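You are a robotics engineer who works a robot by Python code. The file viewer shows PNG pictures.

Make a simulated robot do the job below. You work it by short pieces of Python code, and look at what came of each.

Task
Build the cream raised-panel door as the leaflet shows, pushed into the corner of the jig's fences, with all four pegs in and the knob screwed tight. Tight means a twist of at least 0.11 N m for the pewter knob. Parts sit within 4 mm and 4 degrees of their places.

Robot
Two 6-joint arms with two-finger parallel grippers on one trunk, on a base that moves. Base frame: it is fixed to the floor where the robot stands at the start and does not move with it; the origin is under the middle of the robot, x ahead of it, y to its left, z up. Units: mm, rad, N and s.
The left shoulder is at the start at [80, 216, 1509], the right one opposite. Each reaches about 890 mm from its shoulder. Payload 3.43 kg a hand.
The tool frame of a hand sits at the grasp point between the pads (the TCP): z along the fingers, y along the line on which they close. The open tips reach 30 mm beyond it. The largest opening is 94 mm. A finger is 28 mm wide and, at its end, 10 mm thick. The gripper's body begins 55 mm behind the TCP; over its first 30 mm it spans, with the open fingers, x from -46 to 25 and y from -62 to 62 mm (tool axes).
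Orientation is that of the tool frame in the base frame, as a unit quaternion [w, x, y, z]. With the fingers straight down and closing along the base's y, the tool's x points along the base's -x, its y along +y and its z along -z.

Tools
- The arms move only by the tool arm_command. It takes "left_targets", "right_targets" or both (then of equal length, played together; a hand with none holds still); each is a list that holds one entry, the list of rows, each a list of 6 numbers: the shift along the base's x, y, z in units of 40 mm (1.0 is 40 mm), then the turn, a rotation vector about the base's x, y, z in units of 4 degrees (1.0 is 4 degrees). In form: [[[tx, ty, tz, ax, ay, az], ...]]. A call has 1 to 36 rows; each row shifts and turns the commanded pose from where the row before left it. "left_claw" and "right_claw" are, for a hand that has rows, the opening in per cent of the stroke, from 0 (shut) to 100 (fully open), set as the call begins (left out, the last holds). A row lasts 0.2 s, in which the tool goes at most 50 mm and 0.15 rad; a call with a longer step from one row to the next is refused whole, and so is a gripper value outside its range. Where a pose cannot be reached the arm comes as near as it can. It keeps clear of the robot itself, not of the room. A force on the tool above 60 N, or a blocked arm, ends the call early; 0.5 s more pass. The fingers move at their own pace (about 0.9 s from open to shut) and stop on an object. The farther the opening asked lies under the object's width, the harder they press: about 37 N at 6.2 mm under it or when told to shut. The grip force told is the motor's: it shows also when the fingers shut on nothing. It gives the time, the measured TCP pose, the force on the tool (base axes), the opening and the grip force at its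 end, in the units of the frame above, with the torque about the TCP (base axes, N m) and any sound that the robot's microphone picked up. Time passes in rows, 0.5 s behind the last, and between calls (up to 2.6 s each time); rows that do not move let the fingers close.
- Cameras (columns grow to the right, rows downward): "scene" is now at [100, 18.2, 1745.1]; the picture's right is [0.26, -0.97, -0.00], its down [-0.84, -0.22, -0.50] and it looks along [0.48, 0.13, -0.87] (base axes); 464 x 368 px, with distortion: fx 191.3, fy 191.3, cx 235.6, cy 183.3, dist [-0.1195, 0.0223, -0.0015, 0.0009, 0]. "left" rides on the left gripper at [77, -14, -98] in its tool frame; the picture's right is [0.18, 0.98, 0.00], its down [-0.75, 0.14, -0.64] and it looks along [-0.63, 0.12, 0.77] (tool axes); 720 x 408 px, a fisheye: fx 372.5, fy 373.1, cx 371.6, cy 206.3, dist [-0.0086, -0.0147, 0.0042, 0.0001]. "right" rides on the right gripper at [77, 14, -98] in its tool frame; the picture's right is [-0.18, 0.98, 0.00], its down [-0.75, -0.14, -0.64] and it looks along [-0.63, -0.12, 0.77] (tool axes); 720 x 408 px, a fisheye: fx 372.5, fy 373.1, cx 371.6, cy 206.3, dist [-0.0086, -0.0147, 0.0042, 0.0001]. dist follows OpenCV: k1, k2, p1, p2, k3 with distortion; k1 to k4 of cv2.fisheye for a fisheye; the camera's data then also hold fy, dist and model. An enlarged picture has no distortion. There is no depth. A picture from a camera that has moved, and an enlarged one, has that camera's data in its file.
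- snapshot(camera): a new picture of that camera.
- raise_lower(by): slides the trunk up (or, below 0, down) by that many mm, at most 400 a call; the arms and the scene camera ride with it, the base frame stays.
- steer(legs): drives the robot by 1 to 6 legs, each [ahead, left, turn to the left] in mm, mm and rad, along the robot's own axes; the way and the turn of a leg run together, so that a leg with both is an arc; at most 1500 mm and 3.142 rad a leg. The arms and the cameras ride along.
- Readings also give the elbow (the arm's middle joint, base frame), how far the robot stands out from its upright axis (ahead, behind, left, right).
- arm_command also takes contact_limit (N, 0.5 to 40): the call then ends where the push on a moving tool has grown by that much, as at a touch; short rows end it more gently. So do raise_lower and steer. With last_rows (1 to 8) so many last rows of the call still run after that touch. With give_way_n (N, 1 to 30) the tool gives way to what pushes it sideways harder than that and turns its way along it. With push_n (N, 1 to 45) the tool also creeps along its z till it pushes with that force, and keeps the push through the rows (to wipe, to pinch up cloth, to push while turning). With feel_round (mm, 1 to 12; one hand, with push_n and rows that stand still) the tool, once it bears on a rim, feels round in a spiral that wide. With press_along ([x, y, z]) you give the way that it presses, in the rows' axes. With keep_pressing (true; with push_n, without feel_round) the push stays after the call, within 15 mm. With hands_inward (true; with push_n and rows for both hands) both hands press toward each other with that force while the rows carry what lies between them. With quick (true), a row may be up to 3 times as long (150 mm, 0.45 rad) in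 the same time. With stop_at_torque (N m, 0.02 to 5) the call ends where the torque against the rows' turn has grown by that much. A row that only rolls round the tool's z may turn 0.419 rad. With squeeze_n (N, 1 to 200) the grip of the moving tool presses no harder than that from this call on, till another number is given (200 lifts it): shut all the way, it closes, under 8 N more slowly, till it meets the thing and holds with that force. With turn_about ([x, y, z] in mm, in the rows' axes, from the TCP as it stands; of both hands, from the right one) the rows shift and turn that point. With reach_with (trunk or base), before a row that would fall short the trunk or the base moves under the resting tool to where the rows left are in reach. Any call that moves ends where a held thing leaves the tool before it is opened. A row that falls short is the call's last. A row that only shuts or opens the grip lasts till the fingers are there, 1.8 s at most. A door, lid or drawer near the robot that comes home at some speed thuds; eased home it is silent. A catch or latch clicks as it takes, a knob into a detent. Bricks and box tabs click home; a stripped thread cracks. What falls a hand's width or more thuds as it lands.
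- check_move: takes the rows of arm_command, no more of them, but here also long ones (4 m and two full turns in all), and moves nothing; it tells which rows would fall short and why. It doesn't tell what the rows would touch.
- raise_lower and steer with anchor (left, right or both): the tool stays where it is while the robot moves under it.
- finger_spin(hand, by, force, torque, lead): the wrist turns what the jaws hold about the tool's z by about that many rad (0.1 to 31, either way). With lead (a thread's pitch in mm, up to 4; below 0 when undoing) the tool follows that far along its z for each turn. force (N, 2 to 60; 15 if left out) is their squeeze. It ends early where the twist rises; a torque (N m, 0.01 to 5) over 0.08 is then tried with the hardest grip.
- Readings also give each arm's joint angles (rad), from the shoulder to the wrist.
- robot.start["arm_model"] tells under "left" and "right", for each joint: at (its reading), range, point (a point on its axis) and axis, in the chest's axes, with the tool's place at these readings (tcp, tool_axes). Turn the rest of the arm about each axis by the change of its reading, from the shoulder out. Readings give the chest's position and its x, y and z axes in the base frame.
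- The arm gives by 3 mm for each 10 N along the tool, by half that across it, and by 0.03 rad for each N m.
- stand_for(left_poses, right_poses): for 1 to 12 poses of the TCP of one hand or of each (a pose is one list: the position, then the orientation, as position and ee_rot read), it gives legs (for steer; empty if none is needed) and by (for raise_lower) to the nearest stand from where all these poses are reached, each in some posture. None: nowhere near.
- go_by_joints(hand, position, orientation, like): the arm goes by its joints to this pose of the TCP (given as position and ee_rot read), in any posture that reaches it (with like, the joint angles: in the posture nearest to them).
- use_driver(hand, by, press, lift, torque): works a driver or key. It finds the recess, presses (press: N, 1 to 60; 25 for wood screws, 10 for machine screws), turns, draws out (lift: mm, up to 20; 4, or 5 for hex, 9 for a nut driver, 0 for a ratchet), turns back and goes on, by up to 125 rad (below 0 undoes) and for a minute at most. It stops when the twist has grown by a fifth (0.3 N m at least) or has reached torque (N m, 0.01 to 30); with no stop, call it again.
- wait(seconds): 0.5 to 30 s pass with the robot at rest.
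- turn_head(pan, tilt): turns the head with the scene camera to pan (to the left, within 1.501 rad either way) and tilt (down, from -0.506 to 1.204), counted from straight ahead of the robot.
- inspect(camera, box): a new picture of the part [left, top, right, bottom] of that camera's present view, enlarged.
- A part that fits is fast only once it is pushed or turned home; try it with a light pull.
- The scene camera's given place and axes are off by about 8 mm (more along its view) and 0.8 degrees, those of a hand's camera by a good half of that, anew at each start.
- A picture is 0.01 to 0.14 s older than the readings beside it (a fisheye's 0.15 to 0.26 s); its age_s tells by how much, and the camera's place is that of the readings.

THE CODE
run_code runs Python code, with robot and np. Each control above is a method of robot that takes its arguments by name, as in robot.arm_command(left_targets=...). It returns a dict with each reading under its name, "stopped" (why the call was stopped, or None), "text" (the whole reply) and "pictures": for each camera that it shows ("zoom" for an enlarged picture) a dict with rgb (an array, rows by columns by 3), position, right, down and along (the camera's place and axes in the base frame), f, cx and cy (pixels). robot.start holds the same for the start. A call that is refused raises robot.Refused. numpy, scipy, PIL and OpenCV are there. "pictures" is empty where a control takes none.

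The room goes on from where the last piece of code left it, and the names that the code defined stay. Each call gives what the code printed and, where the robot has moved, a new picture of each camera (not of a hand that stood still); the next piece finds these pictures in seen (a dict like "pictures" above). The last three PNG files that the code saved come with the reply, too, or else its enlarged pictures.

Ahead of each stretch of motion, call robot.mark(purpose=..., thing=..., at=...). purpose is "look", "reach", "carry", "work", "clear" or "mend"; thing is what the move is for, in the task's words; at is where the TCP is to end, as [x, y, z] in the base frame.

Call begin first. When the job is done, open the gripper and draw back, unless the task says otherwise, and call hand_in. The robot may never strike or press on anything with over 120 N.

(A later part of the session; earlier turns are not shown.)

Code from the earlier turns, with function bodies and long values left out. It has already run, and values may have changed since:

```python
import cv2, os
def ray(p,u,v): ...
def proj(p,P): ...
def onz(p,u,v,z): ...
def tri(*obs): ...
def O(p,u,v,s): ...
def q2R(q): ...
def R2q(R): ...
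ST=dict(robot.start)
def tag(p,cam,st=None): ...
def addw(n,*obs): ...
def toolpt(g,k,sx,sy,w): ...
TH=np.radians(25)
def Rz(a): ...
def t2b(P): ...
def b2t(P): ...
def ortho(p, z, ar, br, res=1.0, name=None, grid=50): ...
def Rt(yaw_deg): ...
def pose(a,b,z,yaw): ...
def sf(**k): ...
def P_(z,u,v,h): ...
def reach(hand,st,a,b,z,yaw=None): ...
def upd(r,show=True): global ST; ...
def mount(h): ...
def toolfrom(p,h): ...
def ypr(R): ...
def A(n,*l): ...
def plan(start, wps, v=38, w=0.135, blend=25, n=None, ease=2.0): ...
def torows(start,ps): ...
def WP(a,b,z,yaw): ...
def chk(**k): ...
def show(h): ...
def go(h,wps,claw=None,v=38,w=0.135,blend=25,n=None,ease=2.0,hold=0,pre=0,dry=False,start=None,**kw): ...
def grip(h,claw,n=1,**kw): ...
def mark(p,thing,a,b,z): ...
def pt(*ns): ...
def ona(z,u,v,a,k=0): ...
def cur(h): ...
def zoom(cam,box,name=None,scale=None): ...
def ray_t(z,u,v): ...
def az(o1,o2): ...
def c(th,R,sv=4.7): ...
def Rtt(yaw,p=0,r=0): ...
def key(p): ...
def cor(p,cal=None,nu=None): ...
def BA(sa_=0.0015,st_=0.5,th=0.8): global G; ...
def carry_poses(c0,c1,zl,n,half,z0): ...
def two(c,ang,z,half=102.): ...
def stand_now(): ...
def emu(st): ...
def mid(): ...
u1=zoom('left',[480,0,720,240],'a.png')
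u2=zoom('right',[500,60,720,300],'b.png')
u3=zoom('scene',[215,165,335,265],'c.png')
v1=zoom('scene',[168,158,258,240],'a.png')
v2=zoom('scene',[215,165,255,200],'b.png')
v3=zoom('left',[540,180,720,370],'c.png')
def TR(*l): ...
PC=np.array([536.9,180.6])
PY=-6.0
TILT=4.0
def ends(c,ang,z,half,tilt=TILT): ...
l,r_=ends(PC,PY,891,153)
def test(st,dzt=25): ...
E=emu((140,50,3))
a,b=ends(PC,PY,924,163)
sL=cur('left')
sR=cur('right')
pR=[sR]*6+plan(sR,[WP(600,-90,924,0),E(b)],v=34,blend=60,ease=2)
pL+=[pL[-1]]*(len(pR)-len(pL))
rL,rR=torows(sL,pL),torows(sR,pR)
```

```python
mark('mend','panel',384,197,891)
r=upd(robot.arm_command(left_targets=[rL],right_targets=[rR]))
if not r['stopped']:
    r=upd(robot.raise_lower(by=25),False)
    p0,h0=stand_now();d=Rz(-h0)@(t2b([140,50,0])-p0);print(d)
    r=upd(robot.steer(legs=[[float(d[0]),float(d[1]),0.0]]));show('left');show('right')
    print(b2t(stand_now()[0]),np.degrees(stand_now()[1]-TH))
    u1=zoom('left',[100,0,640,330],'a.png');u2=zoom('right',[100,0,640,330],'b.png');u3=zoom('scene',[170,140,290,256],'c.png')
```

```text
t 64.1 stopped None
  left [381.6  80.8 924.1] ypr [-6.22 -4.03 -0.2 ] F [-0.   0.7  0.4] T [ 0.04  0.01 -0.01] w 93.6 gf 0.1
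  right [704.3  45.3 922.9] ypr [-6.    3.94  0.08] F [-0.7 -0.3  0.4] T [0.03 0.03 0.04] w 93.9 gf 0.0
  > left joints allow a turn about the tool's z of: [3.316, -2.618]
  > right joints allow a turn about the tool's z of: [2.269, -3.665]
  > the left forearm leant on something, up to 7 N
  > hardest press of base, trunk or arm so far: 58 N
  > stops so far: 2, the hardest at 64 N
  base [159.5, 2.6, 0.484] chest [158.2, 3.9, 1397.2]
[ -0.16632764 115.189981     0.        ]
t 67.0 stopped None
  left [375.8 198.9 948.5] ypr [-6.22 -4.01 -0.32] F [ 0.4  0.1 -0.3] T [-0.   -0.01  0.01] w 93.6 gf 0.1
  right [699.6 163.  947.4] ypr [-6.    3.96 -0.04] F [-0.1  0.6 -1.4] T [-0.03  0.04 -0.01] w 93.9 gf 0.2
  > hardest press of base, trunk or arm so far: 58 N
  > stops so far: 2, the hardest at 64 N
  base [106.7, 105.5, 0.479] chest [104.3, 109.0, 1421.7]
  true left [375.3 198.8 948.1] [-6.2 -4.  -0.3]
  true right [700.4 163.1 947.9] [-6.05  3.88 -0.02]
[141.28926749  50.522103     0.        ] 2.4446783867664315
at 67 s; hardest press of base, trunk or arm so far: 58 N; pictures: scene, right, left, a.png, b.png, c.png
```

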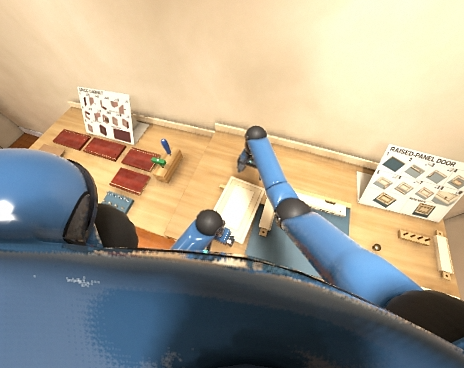

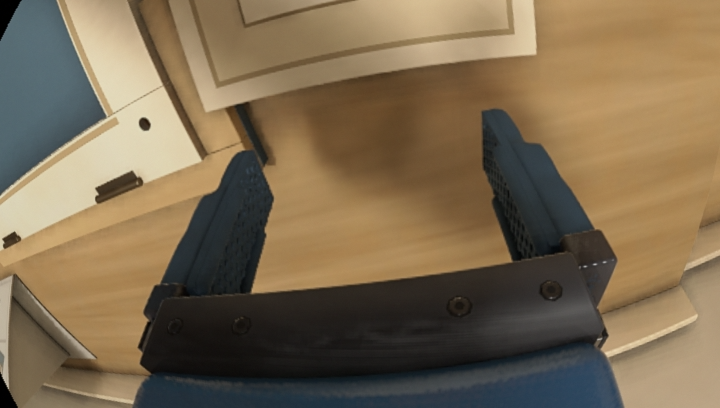

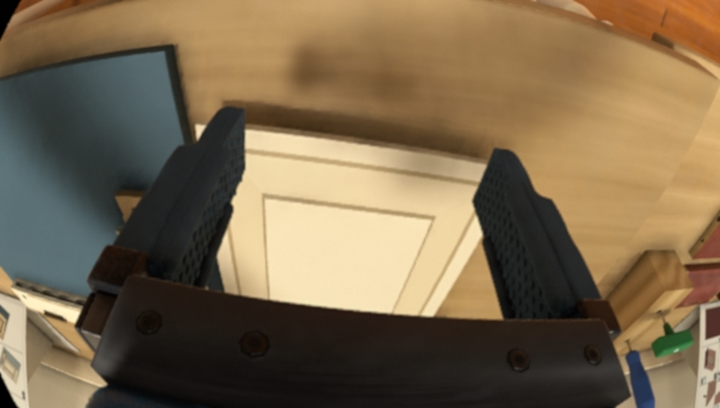

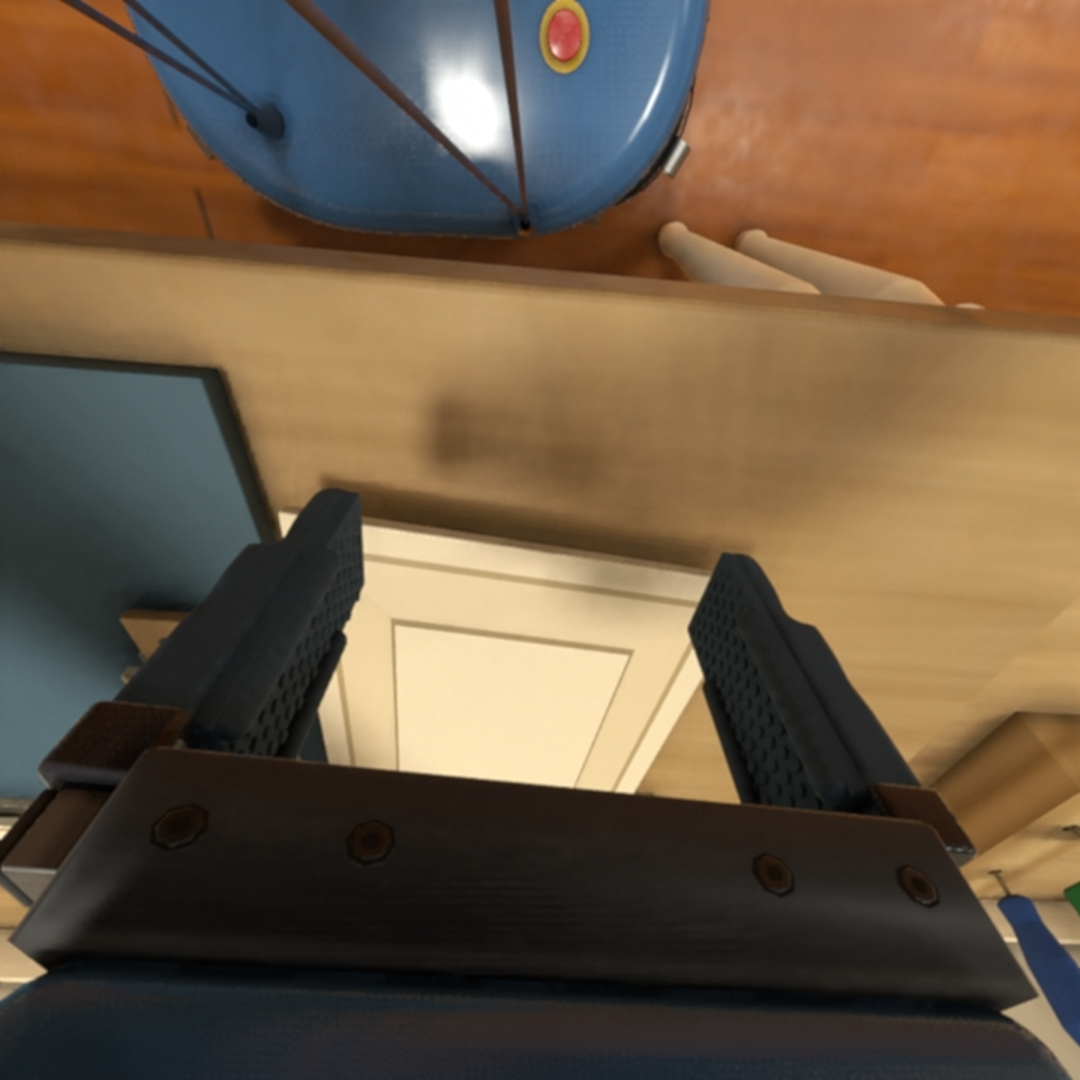

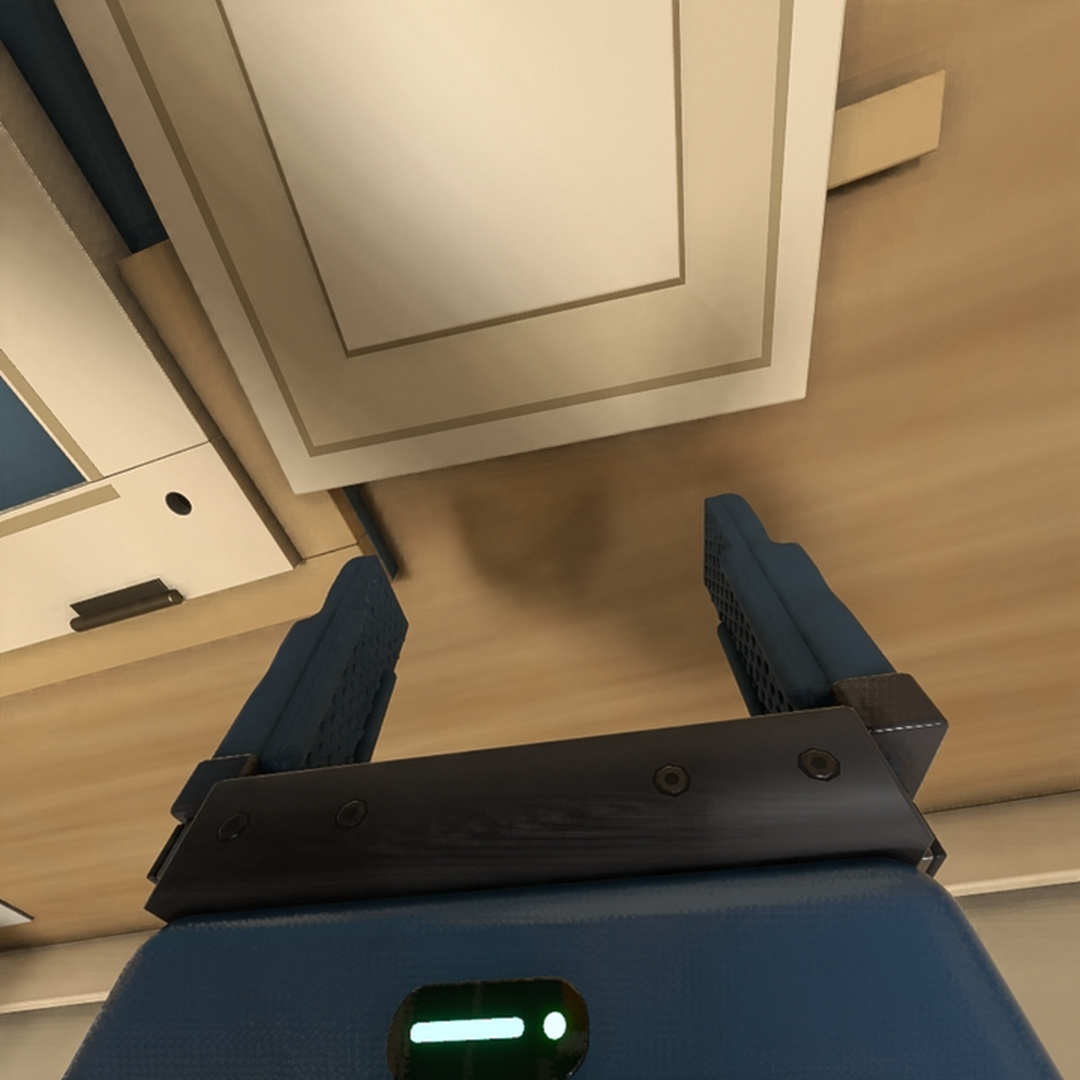

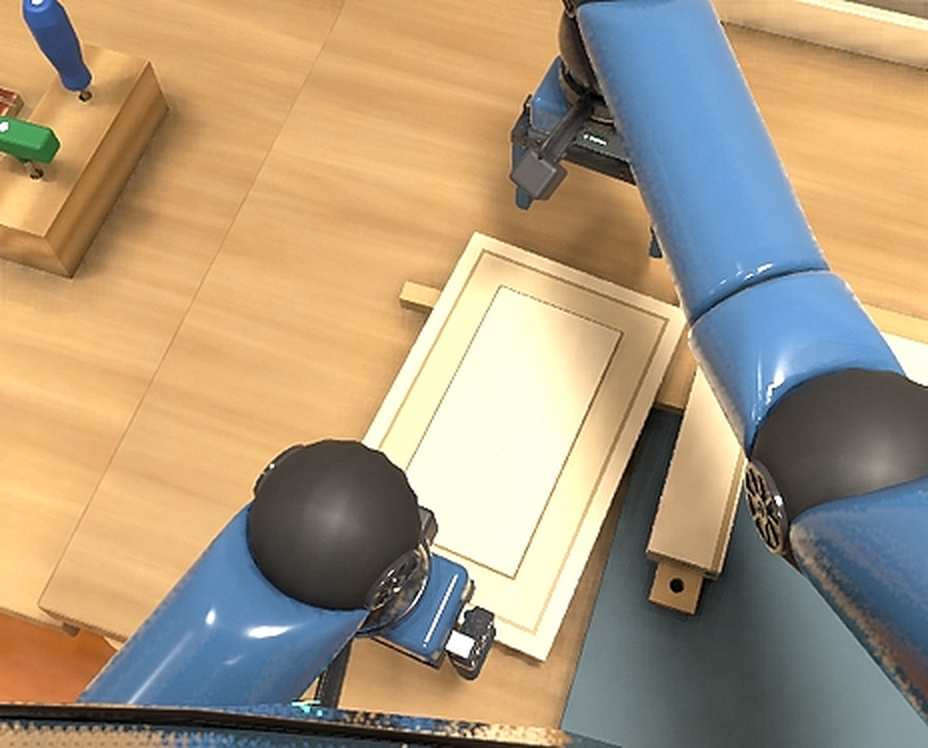

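```python
print('farL',TR((u2,805,398),(u3,477,233),(v1,425,93)),'farR',TR((u2,295,493),(v1,724,204),(v2,601,329)),'nearR',TR((u1,279,514),(u3,544,660)))
print('hole',TR((u2,178,503),(v1,794,238)),'batten',TR((u2,945,70),(u3,400,298)))
print([P_(u1,u,v,877) for u,v in((279,514),(365,526),(710,574))])
sL=cur('left');sR=cur('right');a,b=ends(PC,PY,891,160)
pL=plan(sL,[a],n=6,ease=2);pR=plan(sR,[b],n=6,ease=2)
mark('mend','panel',384,197,891)
r=upd(robot.arm_command(left_targets=[torows(sL,pL)],right_targets=[torows(sR,pR)]));show('left');show('right')
```

```text
farL (array([684.9, 254.4, 873.1]), [1.6, 1.8, 0.7]) farR (array([665.7,  79.1, 876.4]), [0.4, 0.4, 0.2]) nearR (array([390.9, 108.9, 877.4]), [0.2, 0.2])
hole (array([655.9,  38.3, 879.3]), [0.8, 0.8]) batten (array([618.3, 293.7, 861.4]), [1.0, 1.0])
[array([391.3, 108.7, 877. ]), array([393.8, 137.4, 877. ]), array([404.5, 263.3, 877. ])]
t 68.4 stopped None
  left [378.2 197.5 891.5] ypr [-6.22 -4.03 -0.2 ] F [-0.4  0.1  0.2] T [-0.01  0.   -0.03] w 93.6 gf 0.1
  right [695.2 161.5 891. ] ypr [-5.86  4.05  0.1 ] F [0.2 0.4 0.2] T [ 0.02 -0.04  0.01] w 93.9 gf 0.0
  > left joints allow a turn about the tool's z of: [3.316, -2.618]
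  > right joints allow a turn about the tool's z of: [2.269, -3.665]
  > hardest press of base, trunk or arm so far: 58 N
  > stops so far: 2, the hardest at 64 N
  base [106.8, 105.3, 0.479] chest [105.2, 106.0, 1422.9]
  true left [378.2 196.6 890.6] [-6.18 -4.05 -0.24]
  true right [694.6 162.  890.7] [-5.95  3.96  0.04]
at 68 s; hardest press of base, trunk or arm so far: 58 N; pictures: scene, right, left
```

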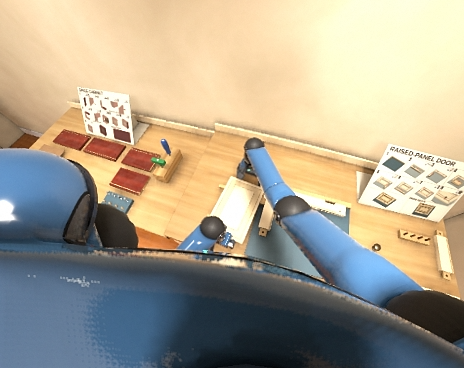

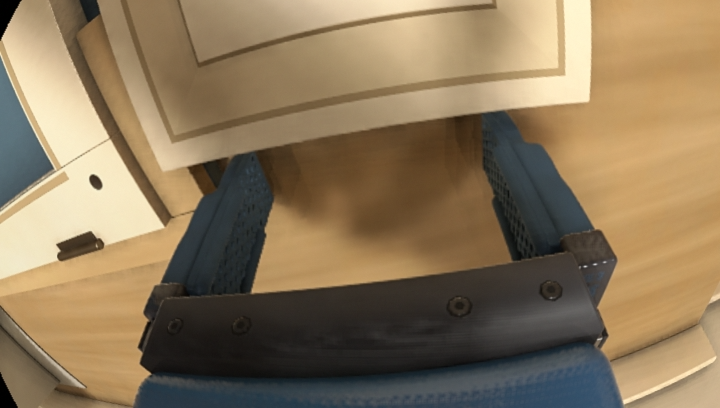

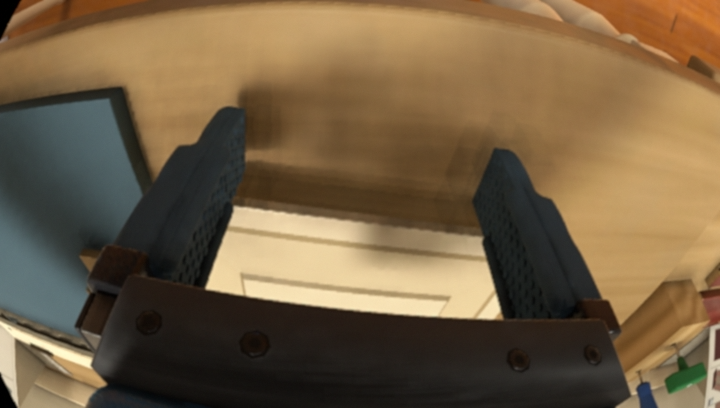

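```python
ax=Rz(np.radians(PY))@[1,0,0]
def rw(d,ang=0): return [float(x) for x in np.r_[t2b(d)/40,0,0,ang/4]]
rL=[rw(ax*2.4)]*2+[rw(ax*1.2)]*4+[[0.]*6]*3
rR=[rw(-ax*2.4+[0,1,0])]*2+[rw(-ax*1.2)]*4+[[0.]*6]*3
mark('mend','panel',384.5,196.6,891)
r=upd(robot.arm_command(left_targets=[rL],right_targets=[rR]));show('left');show('right')
```

```text
t 70.3 stopped None
  left [384.3 195.  891.5] ypr [-5.89 -3.5   0.11] F [-9.2  1.5  2.5] T [0.06 0.16 0.07] w 93.7 gf 0.2
  right [689.2 164.7 893.3] ypr [-5.88  3.45  0.23] F [ 9.7 -1.2 -1.6] T [ 0.   -0.19  0.07] w 93.9 gf 0.1
  > left_mean force: [-9.73, -3.14, 2.06]
  > right_mean force: [9.26, 2.48, -0.84]
  > left joints allow a turn about the tool's z of: [3.316, -2.618]
  > right joints allow a turn about the tool's z of: [2.269, -3.665]
  > hardest press of base, trunk or arm so far: 58 N
  > stops so far: 2, the hardest at 64 N
  base [106.8, 105.3, 0.479] chest [105.0, 105.8, 1422.9]
  true left [384.5 195.2 890.8] [-5.93 -3.58  0.09]
  true right [690.4 165.2 893.4] [-5.91  3.39  0.21]
at 70 s; hardest press of base, trunk or arm so far: 58 N; pictures: scene, right, left
```

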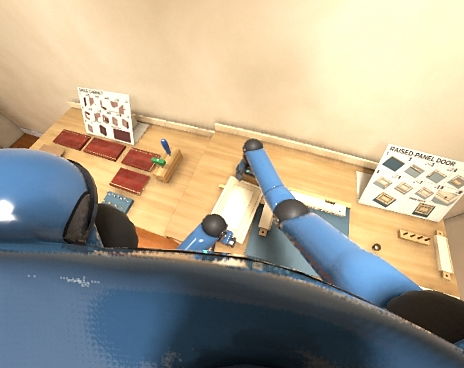

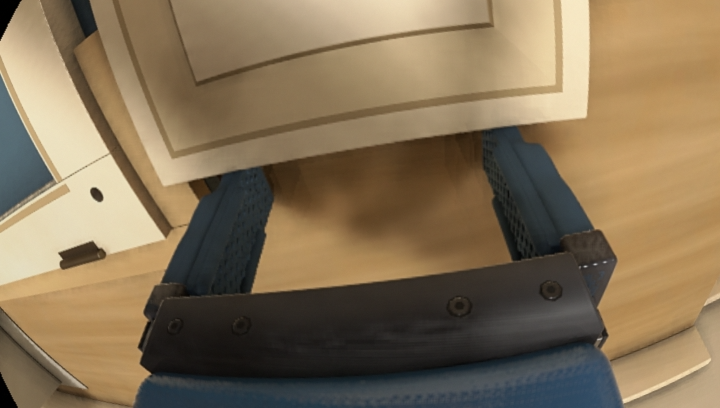

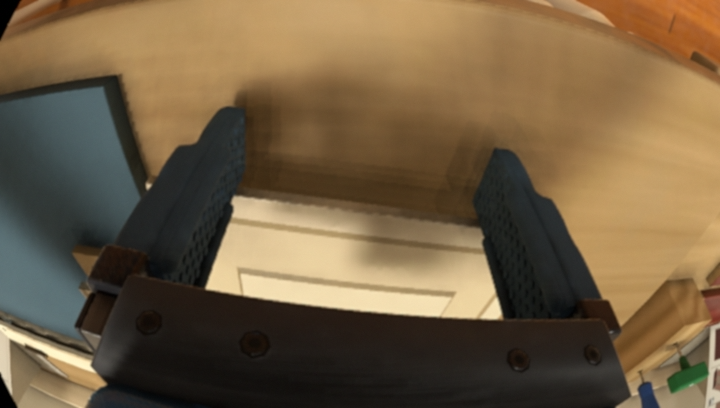

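```python
CL=np.array([378.2,196.6,890.6])+ax*9.6;CR=np.array([694.6,162.0,890.7])-ax*9.6+[0,2,0]
dL=ax*7.5+[0,1,0];dR=-ax*7.5+[0,0,-5.5]
r=upd(robot.arm_command(left_targets=[[rw(dL/5)]*5+[[0.]*6]*3],right_targets=[[rw(dR/5)]*5+[[0.]*6]*3]));show('left');show('right')
CL+=dL;CR+=dR
def mf(): 
    for h in('left','right'): print(h,'mean F',b2t(ST[h+'_mean force']).round(1))
mf()
u1=zoom('left',[150,90,560,330],'a.png');u2=zoom('right',[140,60,600,260],'b.png')
```

```text
t 72.0 stopped None
  left [386.6 196.  892.4] ypr [-6.22 -2.54 -0.07] F [-26.3   0.6   4.9] T [-0.08  0.41 -0.07] w 93.7 gf 0.4
  right [689.3 164.4 892.9] ypr [-6.35  2.3   0.15] F [25.6 -4.3  5.5] T [-0.2  -0.31 -0.04] w 93.9 gf 0.1
  > left_mean force: [-24.76, -9.83, 4.99]
  > right_mean force: [25.06, 5.94, 5.83]
  > left joints allow a turn about the tool's z of: [3.316, -2.618]
  > right joints allow a turn about the tool's z of: [2.269, -3.665]
  > hardest press of base, trunk or arm so far: 58 N
  > stops so far: 2, the hardest at 64 N
  base [106.8, 105.3, 0.479] chest [104.1, 106.1, 1422.7]
  true left [386.8 196.9 891.7] [-6.17 -2.6  -0.05]
  true right [689.6 164.6 892.1] [-6.35  2.29  0.19]
left mean F [-26.6   1.6   5. ]
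right mean F [25.2 -5.2  5.8]
at 72 s; hardest press of base, trunk or arm so far: 58 N; pictures: scene, a.png, b.png
```

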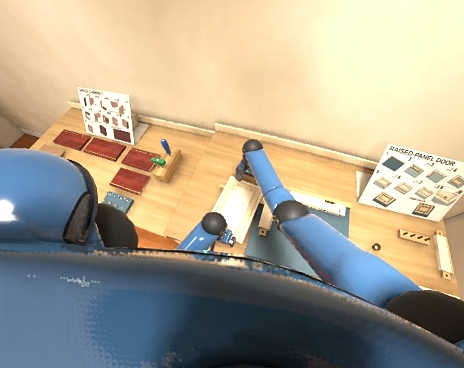

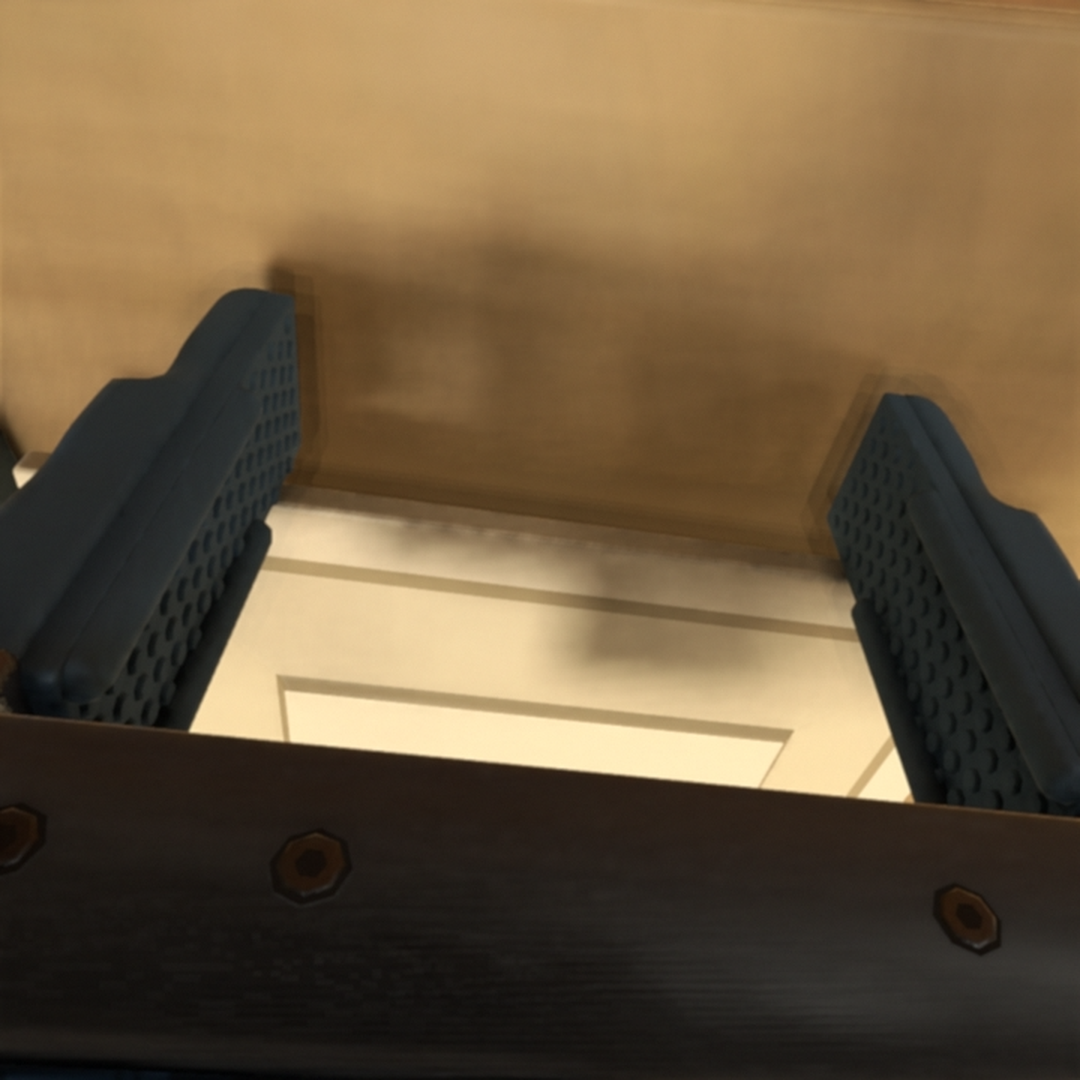

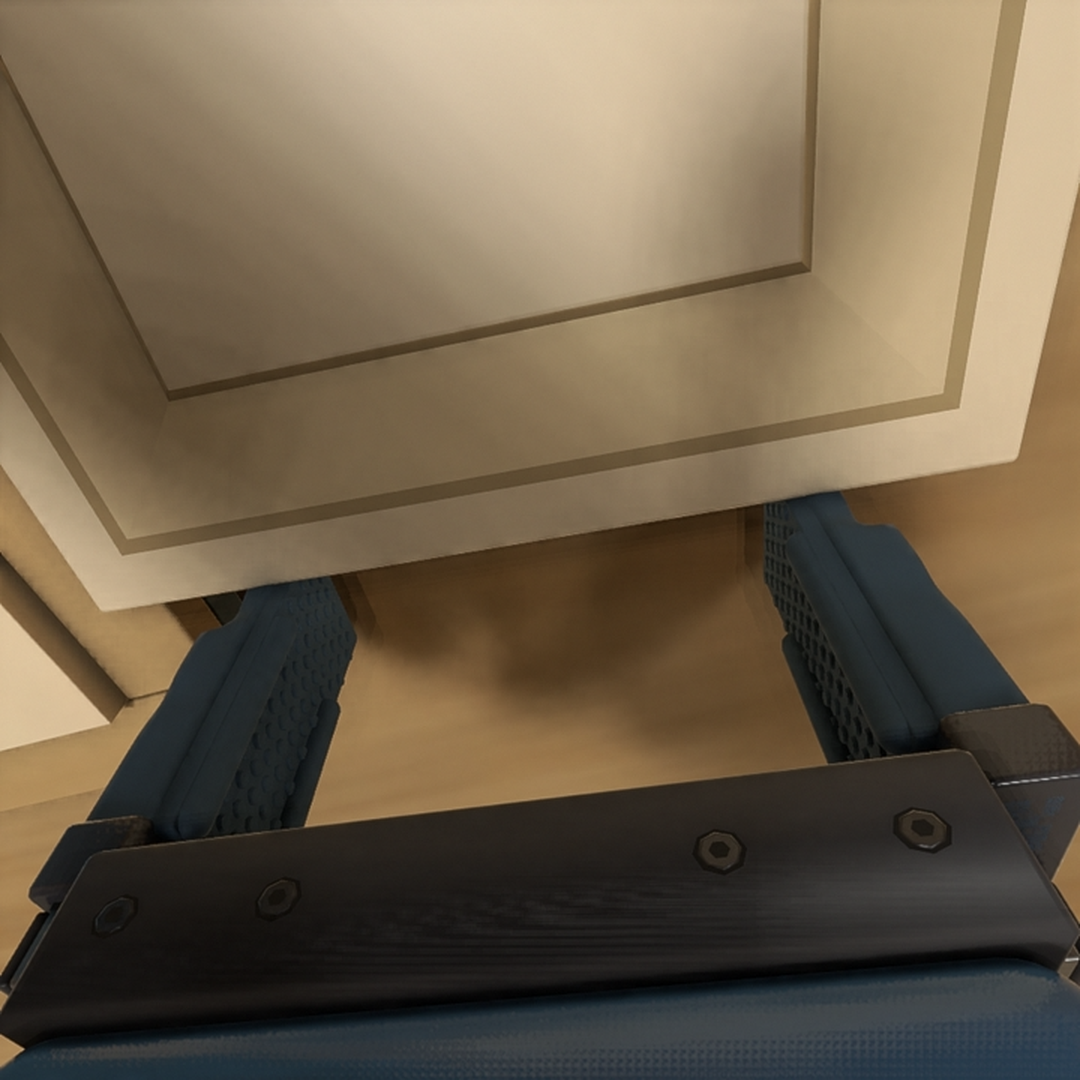

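```python
REF={h:robot.snapshot(camera=h)['pictures'][h]['rgb'].astype(np.uint8) for h in('left','right')}
def slip():
    for h,pts in(('left',[(238,268),(452,292)]),('right',[(197,83),(492,24),(562,90),(173,156)])):
        im=robot.snapshot(camera=h)['pictures'][h]['rgb'].astype(np.uint8)
        g=lambda x:cv2.cvtColor(x,cv2.COLOR_RGB2GRAY).astype(np.float32)
        hp=lambda x:cv2.GaussianBlur(x,(0,0),1)-cv2.GaussianBlur(x,(0,0),4)
        a,b=hp(g(REF[h])),hp(g(im));out=[]
        for u,v in pts:
            t=a[v-10:v+11,u-10:u+11];w=b[max(v-24,0):v+25,u-24:u+25];m=cv2.matchTemplate(w,t,cv2.TM_CCOEFF_NORMED)
            j,i=np.unravel_index(m.argmax(),m.shape);out.append((int(i-14),int(j+max(v-24,0)+10-v),round(float(m.max()),2)))
        print(' slip px',h,out)
def both(pl,pr,hold=3,**kw):
    r=upd(robot.arm_command(left_targets=[pl+[[0.]*6]*hold],right_targets=[pr+[[0.]*6]*hold],**kw));show('left');show('right')
    if 'left_mean force' in r: mf()
    return r
mark('carry','panel',545,-8,891)
rows=[rw([0,0,dz]) for dz in(2,4,6,6,6,6,3,1)]
r=both(rows,rows);CL[2]+=34;CR[2]+=34;slip()
```

```text
t 74.3 stopped None
  left [385.4 197.  922.3] ypr [-6.59 -1.9   0.27] F [-28.    2.8  -2.8] T [ 0.07  0.51 -0.15] w 93.7 gf 0.1
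  right [689.6 164.6 922.3] ypr [-6.46  2.26  0.37] F [27.7 -1.8 -2.2] T [-0.05 -0.47 -0.14] w 93.9 gf 0.0
  > left_mean force: [-25.34, -9.62, -2.46]
  > right_mean force: [26.16, 10.12, -2.25]
  > left joints allow a turn about the tool's z of: [3.316, -2.618]
  > right joints allow a turn about the tool's z of: [2.269, -3.665]
  > hardest press of base, trunk or arm so far: 58 N
  > stops so far: 2, the hardest at 64 N
  base [106.8, 105.3, 0.479] chest [105.1, 105.8, 1421.8]
  true left [385.7 196.7 922.2] [-6.51 -2.01  0.17]
  true right [688.7 164.9 921.8] [-6.46  2.18  0.37]
left mean F [-27.    2.   -2.5]
right mean F [28.  -1.9 -2.2]
 slip px left [(0, 0, 1.0), (0, 0, 0.99)]
 slip px right [(0, 0, 0.96), (0, 0, 0.98), (0, 0, 0.99), (0, 0, 0.99)]
at 74 s; hardest press of base, trunk or arm so far: 58 N; pictures: scene, right, left
```

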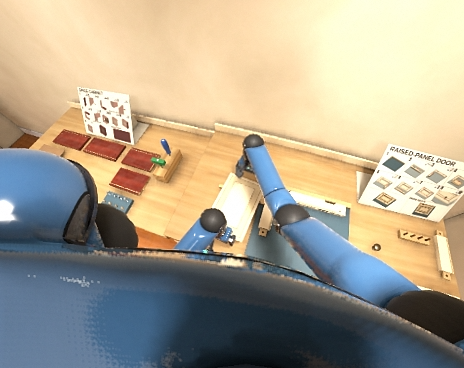

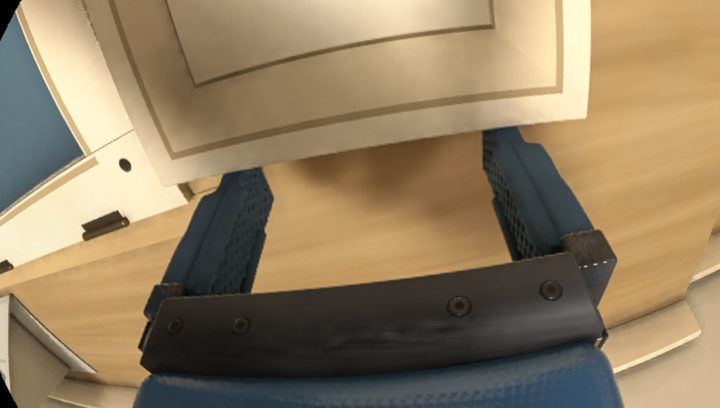

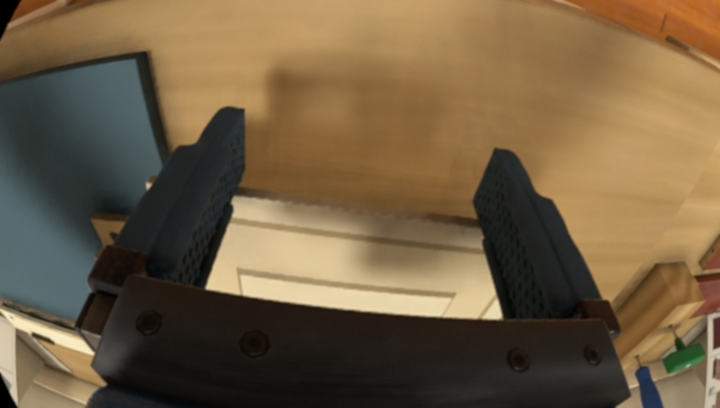

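```python
def carry(d,ang,n,dry=False,dz=(0,0),dh=0,hold=3,ease=3,**kw):
    global CL,CR
    vel=np.minimum(1,np.minimum(np.arange(n)+.5,n-np.arange(n)-.5)/ease);us=np.cumsum(vel)/vel.sum()
    C=(CL+CR)/2;H=(CR-CL)/2;pl=[];pr=[];l0,r0,u0=CL,CR,0
    for u in us:
        h=Rz(np.radians(ang*u))@H;k=np.linalg.norm(h[:2]);h[:2]*=(k+dh*u)/k
        c_=C+np.array(d,float)*u;l,r_=c_-h+[0,0,dz[0]*u],c_+h+[0,0,dz[1]*u]
        pl.append(rw(l-l0,ang*(u-u0)));pr.append(rw(r_-r0,ang*(u-u0)));l0,r0,u0=l,r_,u
    c=robot.check_move(left_targets=[pl],right_targets=[pr])
    if dry or not c['text'].startswith('every'): print(c['text']);return
    r=both(pl,pr,hold,**kw);CL,CR=l0,r0;slip();return r
r=carry([3,-115,0],-10,14)
```

```text
t 77.8 stopped None
  left [393.7 109.  921.6] ypr [-16.29  -1.86   0.32] F [-28.7   7.4  -3.2] T [ 0.1   0.54 -0.07] w 93.7 gf 0.2
  right [687.4  24.8 922.9] ypr [-16.27   2.49   0.53] F [29.4 -7.1 -2.5] T [-0.1  -0.53 -0.17] w 93.9 gf 0.0
  > left_mean force: [-29.95, -5.28, -2.46]
  > right_mean force: [29.56, 5.39, -2.27]
  > left joints allow a turn about the tool's z of: [3.316, -2.443]
  > right joints allow a turn about the tool's z of: [2.269, -3.665]
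  > hardest press of base, trunk or arm so far: 58 N
  > stops so far: 2, the hardest at 64 N
  base [106.8, 105.3, 0.479] chest [105.1, 105.6, 1421.8]
  true left [394.2 109.3 920.9] [-16.21  -1.78   0.32]
  true right [687.9  24.5 922.3] [-16.32   2.37   0.5 ]
left mean F [-29.4   7.9  -2.5]
right mean F [29.1 -7.6 -2.3]
 slip px left [(0, 1, 0.98), (0, 1, 0.99)]
 slip px right [(0, 0, 0.98), (0, 0, 0.98), (0, 0, 1.0), (0, 0, 1.0)]
at 78 s; hardest press of base, trunk or arm so far: 58 N; pictures: scene, right, left
```

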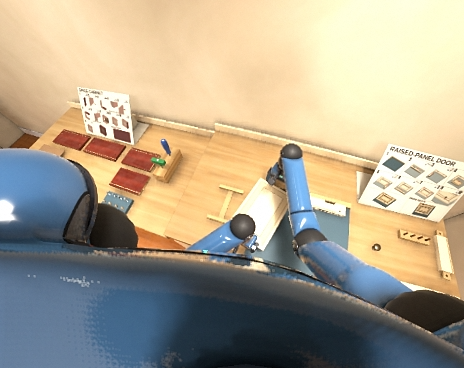

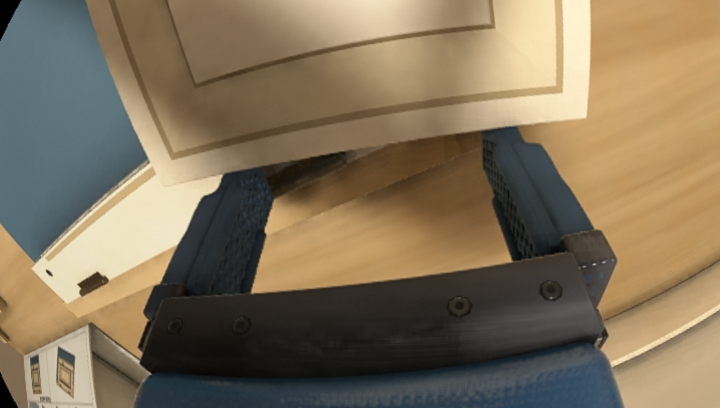

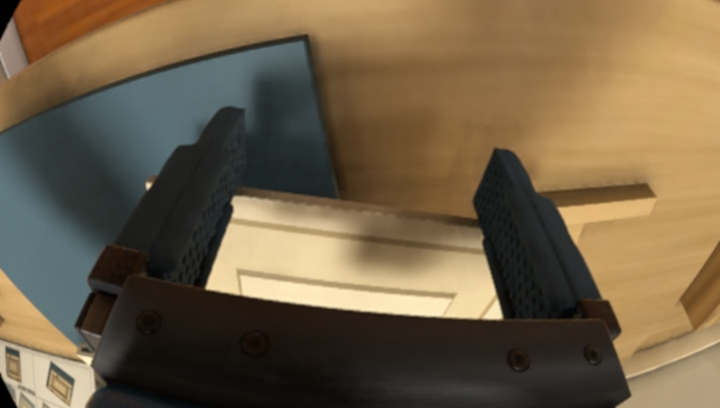

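```python
r=carry([2,-135,0],-37,17,hold=2)
F=[np.linalg.norm(np.array(r[h+'_mean force'])[:2]) for h in('left','right')];Z=sum(r[h+'_mean force'][2] for h in('left','right'))
print(F,Z)
if not r['stopped'] and 20<min(F) and max(F)<42 and Z<-3:
    c=b2t((cur('left')[0]+cur('right')[0])/2);ya=(ypr(cur('left')[1])[0]+ypr(cur('right')[1])[0])/2
    r=carry([545-c[0],-161-c[1],0],-90-ya,16,hold=2)
u3=zoom('scene',[235,165,365,290],'c.png')
```

```text
t 81.9 stopped None
  left [449.9  52.6 919.4] ypr [-53.13  -1.75   0.08] F [-19.8  24.5  -2.8] T [ 0.51  0.28 -0.14] w 93.7 gf 0.7
  right [ 634.4 -190.1  922.2] ypr [-53.24   2.39   0.11] F [ 19.2 -24.6  -2.5] T [-0.47 -0.29  0.11] w 93.9 gf 0.0
  > left_mean force: [-28.41, 15.24, -2.43]
  > right_mean force: [28.34, -15.38, -2.44]
  > left joints allow a turn about the tool's z of: [2.793, -3.142]
  > right joints allow a turn about the tool's z of: [2.094, -3.84]
  > hardest press of base, trunk or arm so far: 58 N
  > stops so far: 2, the hardest at 64 N
  base [106.8, 105.3, 0.479] chest [105.2, 105.5, 1421.8]
  true left [449.4  53.1 920.6] [-53.18  -1.81   0.07]
  true right [ 634.9 -190.3  922.1] [-53.29   2.41   0.23]
left mean F [-19.3  25.8  -2.4]
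right mean F [ 19.2 -25.9  -2.4]
 slip px left [(0, 1, 0.97), (0, 1, 0.99)]
 slip px right [(0, 0, 0.98), (0, 0, 0.96), (0, 0, 0.99), (0, 0, 0.97)]
[np.float64(32.23950526915697), np.float64(32.24437935516824)] -4.87
t 85.5 stopped None
  left [544.4  -8.3 921.9] ypr [-89.58  -1.74  -0.39] F [-0.8 36.8 -2.9] T [ 0.66 -0.08 -0.34] w 93.7 gf 0.0
  right [ 546.2 -313.2  921.4] ypr [-89.74   2.16  -0.01] F [  0.5 -37.   -2.8] T [-0.62  0.1   0.23] w 93.9 gf 0.1
  > left_mean force: [-16.13, 33.36, -2.46]
  > right_mean force: [16.3, -32.39, -2.61]
  > left joints allow a turn about the tool's z of: [2.094, -3.84]
  > right joints allow a turn about the tool's z of: [1.745, -4.014]
  > hardest press of base, trunk or arm so far: 58 N
  > stops so far: 2, the hardest at 64 N
  base [106.8, 105.3, 0.479] chest [105.0, 106.8, 1422.7]
  true left [544.1  -7.9 921.8] [-89.6   -1.77  -0.33]
  true right [ 547.3 -313.1  920.7] [-89.73   2.19   0.08]
left mean F [-0.5 37.1 -2.5]
right mean F [  1.1 -36.2  -2.6]
 slip px left [(0, 0, 0.98), (0, 0, 0.97)]
 slip px right [(0, 1, 0.96), (0, 0, 0.96), (-1, -1, 0.97), (0, 0, 0.98)]
at 86 s; hardest press of base, trunk or arm so far: 58 N; pictures: scene, right, left, c.png
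```

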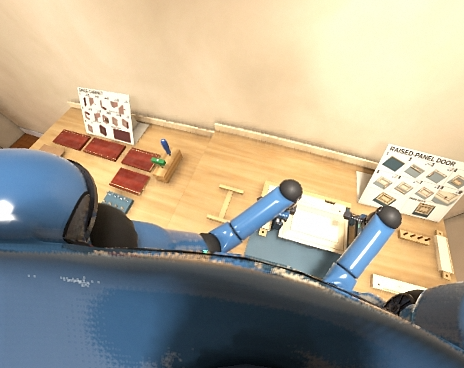

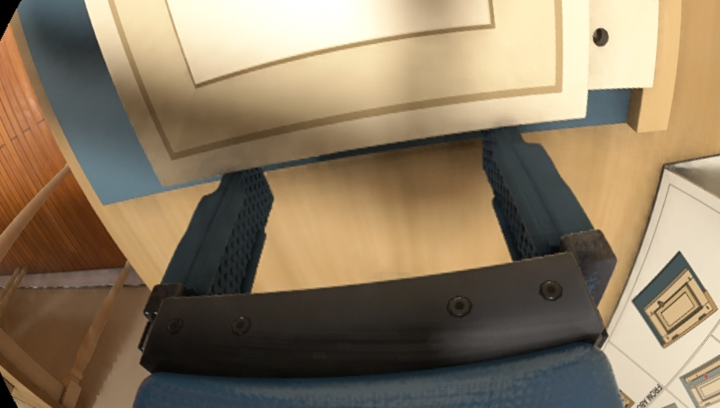

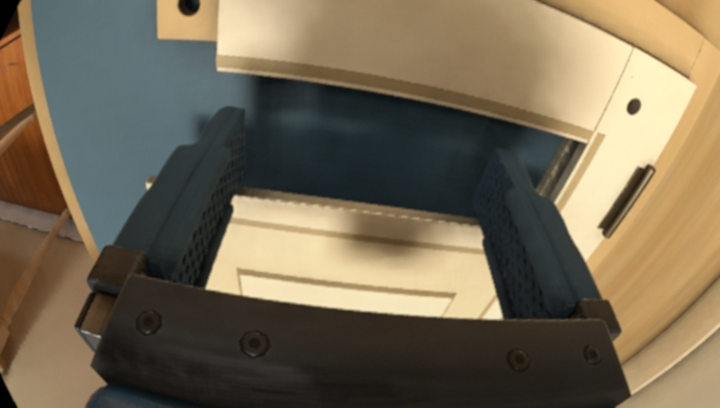

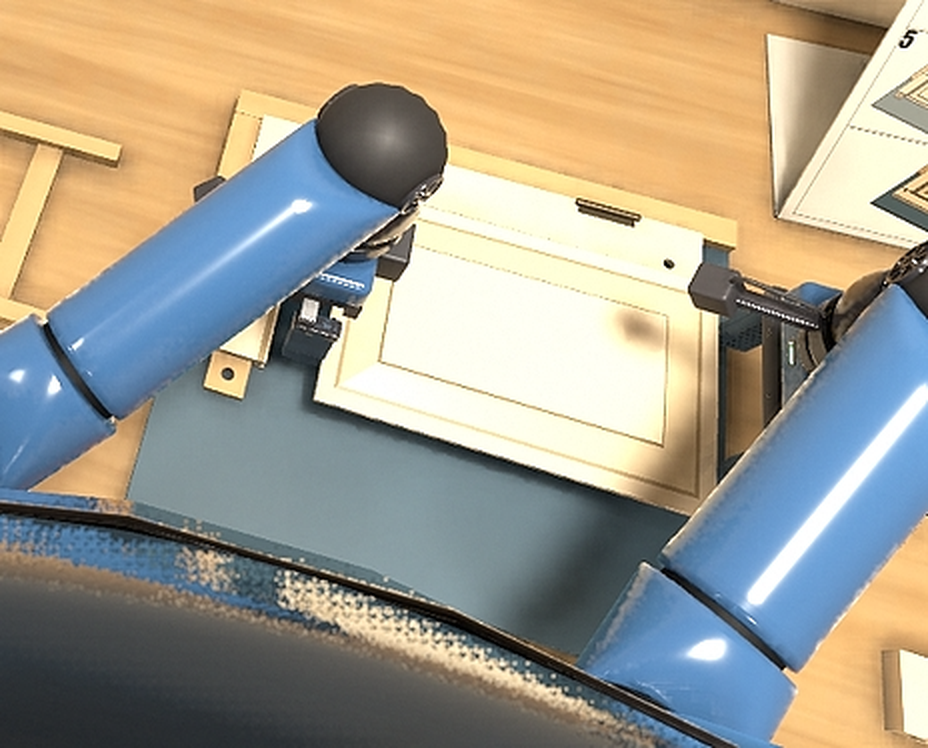

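```python
pr_=tag(seen['right'],'right');pr_['s']=1
print('corners',P_(pr_,588,117,905.5),P_(pr_,163,186,905.5),P_(u3,313,400,905.5))
mark('carry','panel',545,-8,890)
r=carry([-1,0,-26],-0.3,6,dh=3,ease=2,hold=0)
```

```text
corners [ 636.2 -297.8  905.5] [ 458.6 -298.9  905.5] [455.6 -22.2 905.5]
t 87.0 stopped None
  left [543.7  -7.8 896.2] ypr [-90.25  -2.19  -0.23] F [-1.2 25.2 -1.1] T [ 0.47 -0.18 -0.31] w 93.7 gf 0.2
  right [ 544.4 -312.9  893.4] ypr [-90.25   2.8    0.12] F [  0.8 -25.4  -2.7] T [-0.45  0.14 -0.01] w 93.9 gf 0.1
  > left joints allow a turn about the tool's z of: [2.094, -3.84]
  > right joints allow a turn about the tool's z of: [1.745, -4.014]
  > hardest press of base, trunk or arm so far: 58 N
  > stops so far: 2, the hardest at 64 N
  base [106.8, 105.3, 0.479] chest [105.0, 106.9, 1422.7]
  true left [543.6  -8.2 896.4] [-90.22  -2.29  -0.24]
  true right [ 544.5 -313.   894.2] [-90.29   2.69   0.15]
 slip px left [(0, 0, 0.97), (0, 0, 0.99)]
 slip px right [(0, 0, 0.96), (0, 0, 0.96), (-1, -1, 0.97), (0, 0, 0.98)]
at 87 s; hardest press of base, trunk or arm so far: 58 N; pictures: scene, right, left
```

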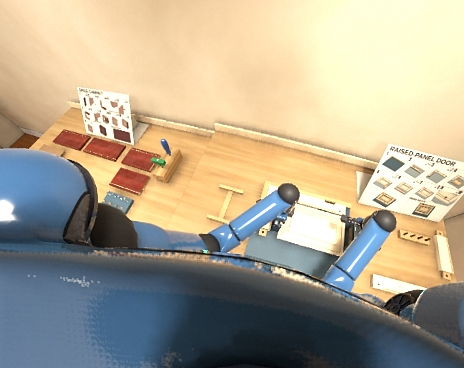

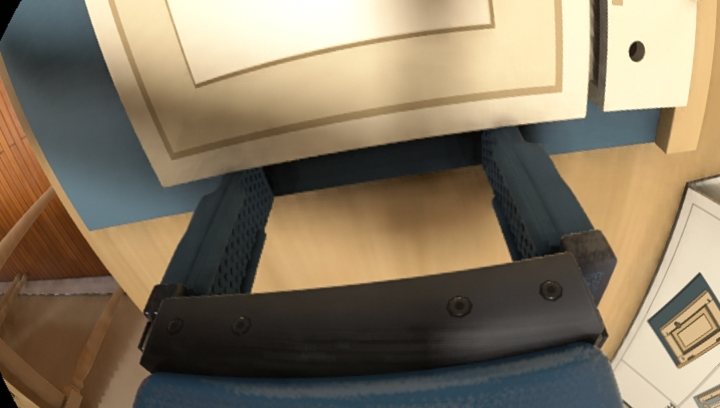

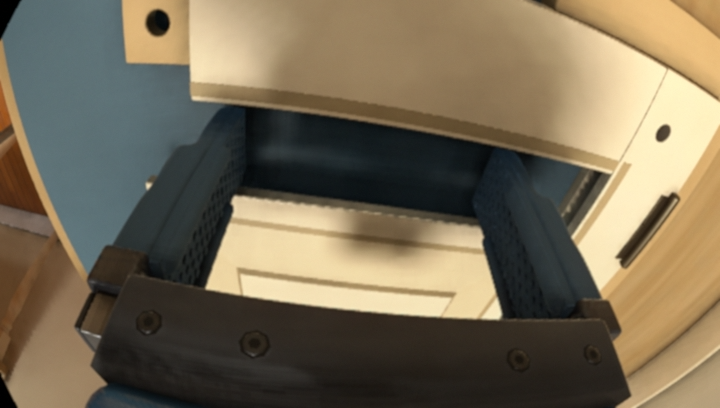

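```python
r=carry([0,0,0],0.2,5,dz=(-6.0,-3.0),dh=3,ease=1.5,hold=3)
```

```text
t 88.6 stopped None
  left [543.1  -8.1 893.5] ypr [-89.99  -2.76  -0.28] F [-1.4 15.9  1.6] T [ 0.4  -0.1  -0.12] w 93.7 gf 0.2
  right [ 543.4 -311.2  893.8] ypr [-90.25   3.11   0.19] F [  0.7 -15.8   2.9] T [-0.31  0.16  0.01] w 93.9 gf 0.1
  > left_mean force: [-7.92, 13.72, 1.83]
  > right_mean force: [6.76, -13.58, 2.46]
  > left joints allow a turn about the tool's z of: [2.094, -3.84]
  > right joints allow a turn about the tool's z of: [1.92, -4.014]
  > hardest press of base, trunk or arm so far: 58 N
  > stops so far: 2, the hardest at 64 N
  base [106.8, 105.3, 0.479] chest [105.3, 107.0, 1421.6]
  true left [542.5  -7.8 893.3] [-89.96  -2.75  -0.23]
  true right [ 544.7 -312.1  892.9] [-90.15   3.09   0.18]
left mean F [-1.4 15.8  1.8]
right mean F [  0.4 -15.2   2.5]
 slip px left [(0, 0, 0.97), (0, 0, 0.97)]
 slip px right [(1, -1, 0.97), (-1, -1, 0.96), (-1, -1, 0.99), (0, 0, 0.99)]
at 89 s; hardest press of base, trunk or arm so far: 58 N; pictures: scene, left
```

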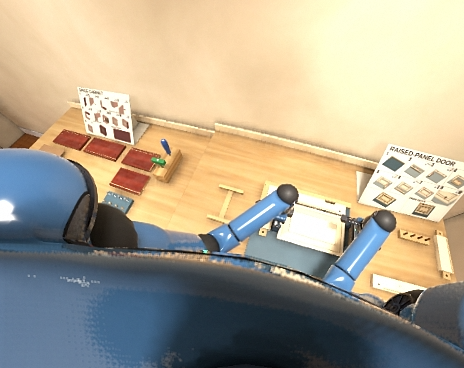

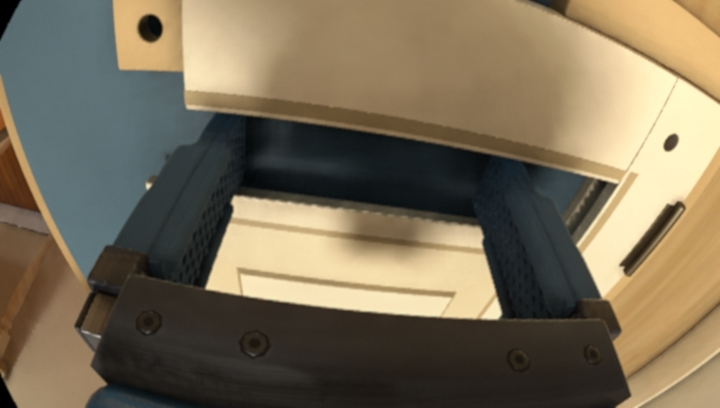

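```python
mark('work','panel',561,-8,893)
r=carry([19,0,0],0,8,ease=1,hold=2,contact_limit=9)
u1=zoom('left',[440,80,680,320],'a.png');u2=zoom('right',[480,0,700,200],'b.png')
```

```text
t 90.5 stopped stopped in row 7 (right hand): the force on the tool changed by as much as was asked; the commanded pose now lies on the row's line, as far along as the tool got
  left [555.5  -7.8 892.7] ypr [-89.93  -2.48  -0.05] F [0.5 0.6 1.8] T [ 0.08 -0.11  0.04] w 93.6 gf 0.4
  right [ 557.9 -314.4  892.5] ypr [-89.84   2.99   0.  ] F [ 0.6 -1.1  2.9] T [-0.07  0.04 -0.02] w 94.0 gf 0.1
  > left joints allow a turn about the tool's z of: [2.094, -3.84]
  > right joints allow a turn about the tool's z of: [1.745, -4.014]
  > hardest press of base, trunk or arm so far: 58 N
  > stops so far: 2, the hardest at 64 N
  > stopped in row 7 (right hand): the force on the tool changed by as much as was asked; the commanded pose now lies on the row's line, as far along as the tool got
  base [107.2, 105.5, 0.479] chest [105.8, 107.3, 1421.6]
  true left [555.   -8.4 892.1] [-89.87  -2.6   -0.02]
  true right [ 557.4 -314.7  893.2] [-89.89   2.93  -0.03]
 slip px left [(-6, -10, 0.9), (-10, -9, 0.98)]
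 slip px right [(-2, -4, 0.96), (-14, -4, 0.53), (-14, -6, 0.84), (-1, -7, 0.99)]
at 91 s; hardest press of base, trunk or arm so far: 58 N; pictures: scene, right, left, a.png, b.png
```

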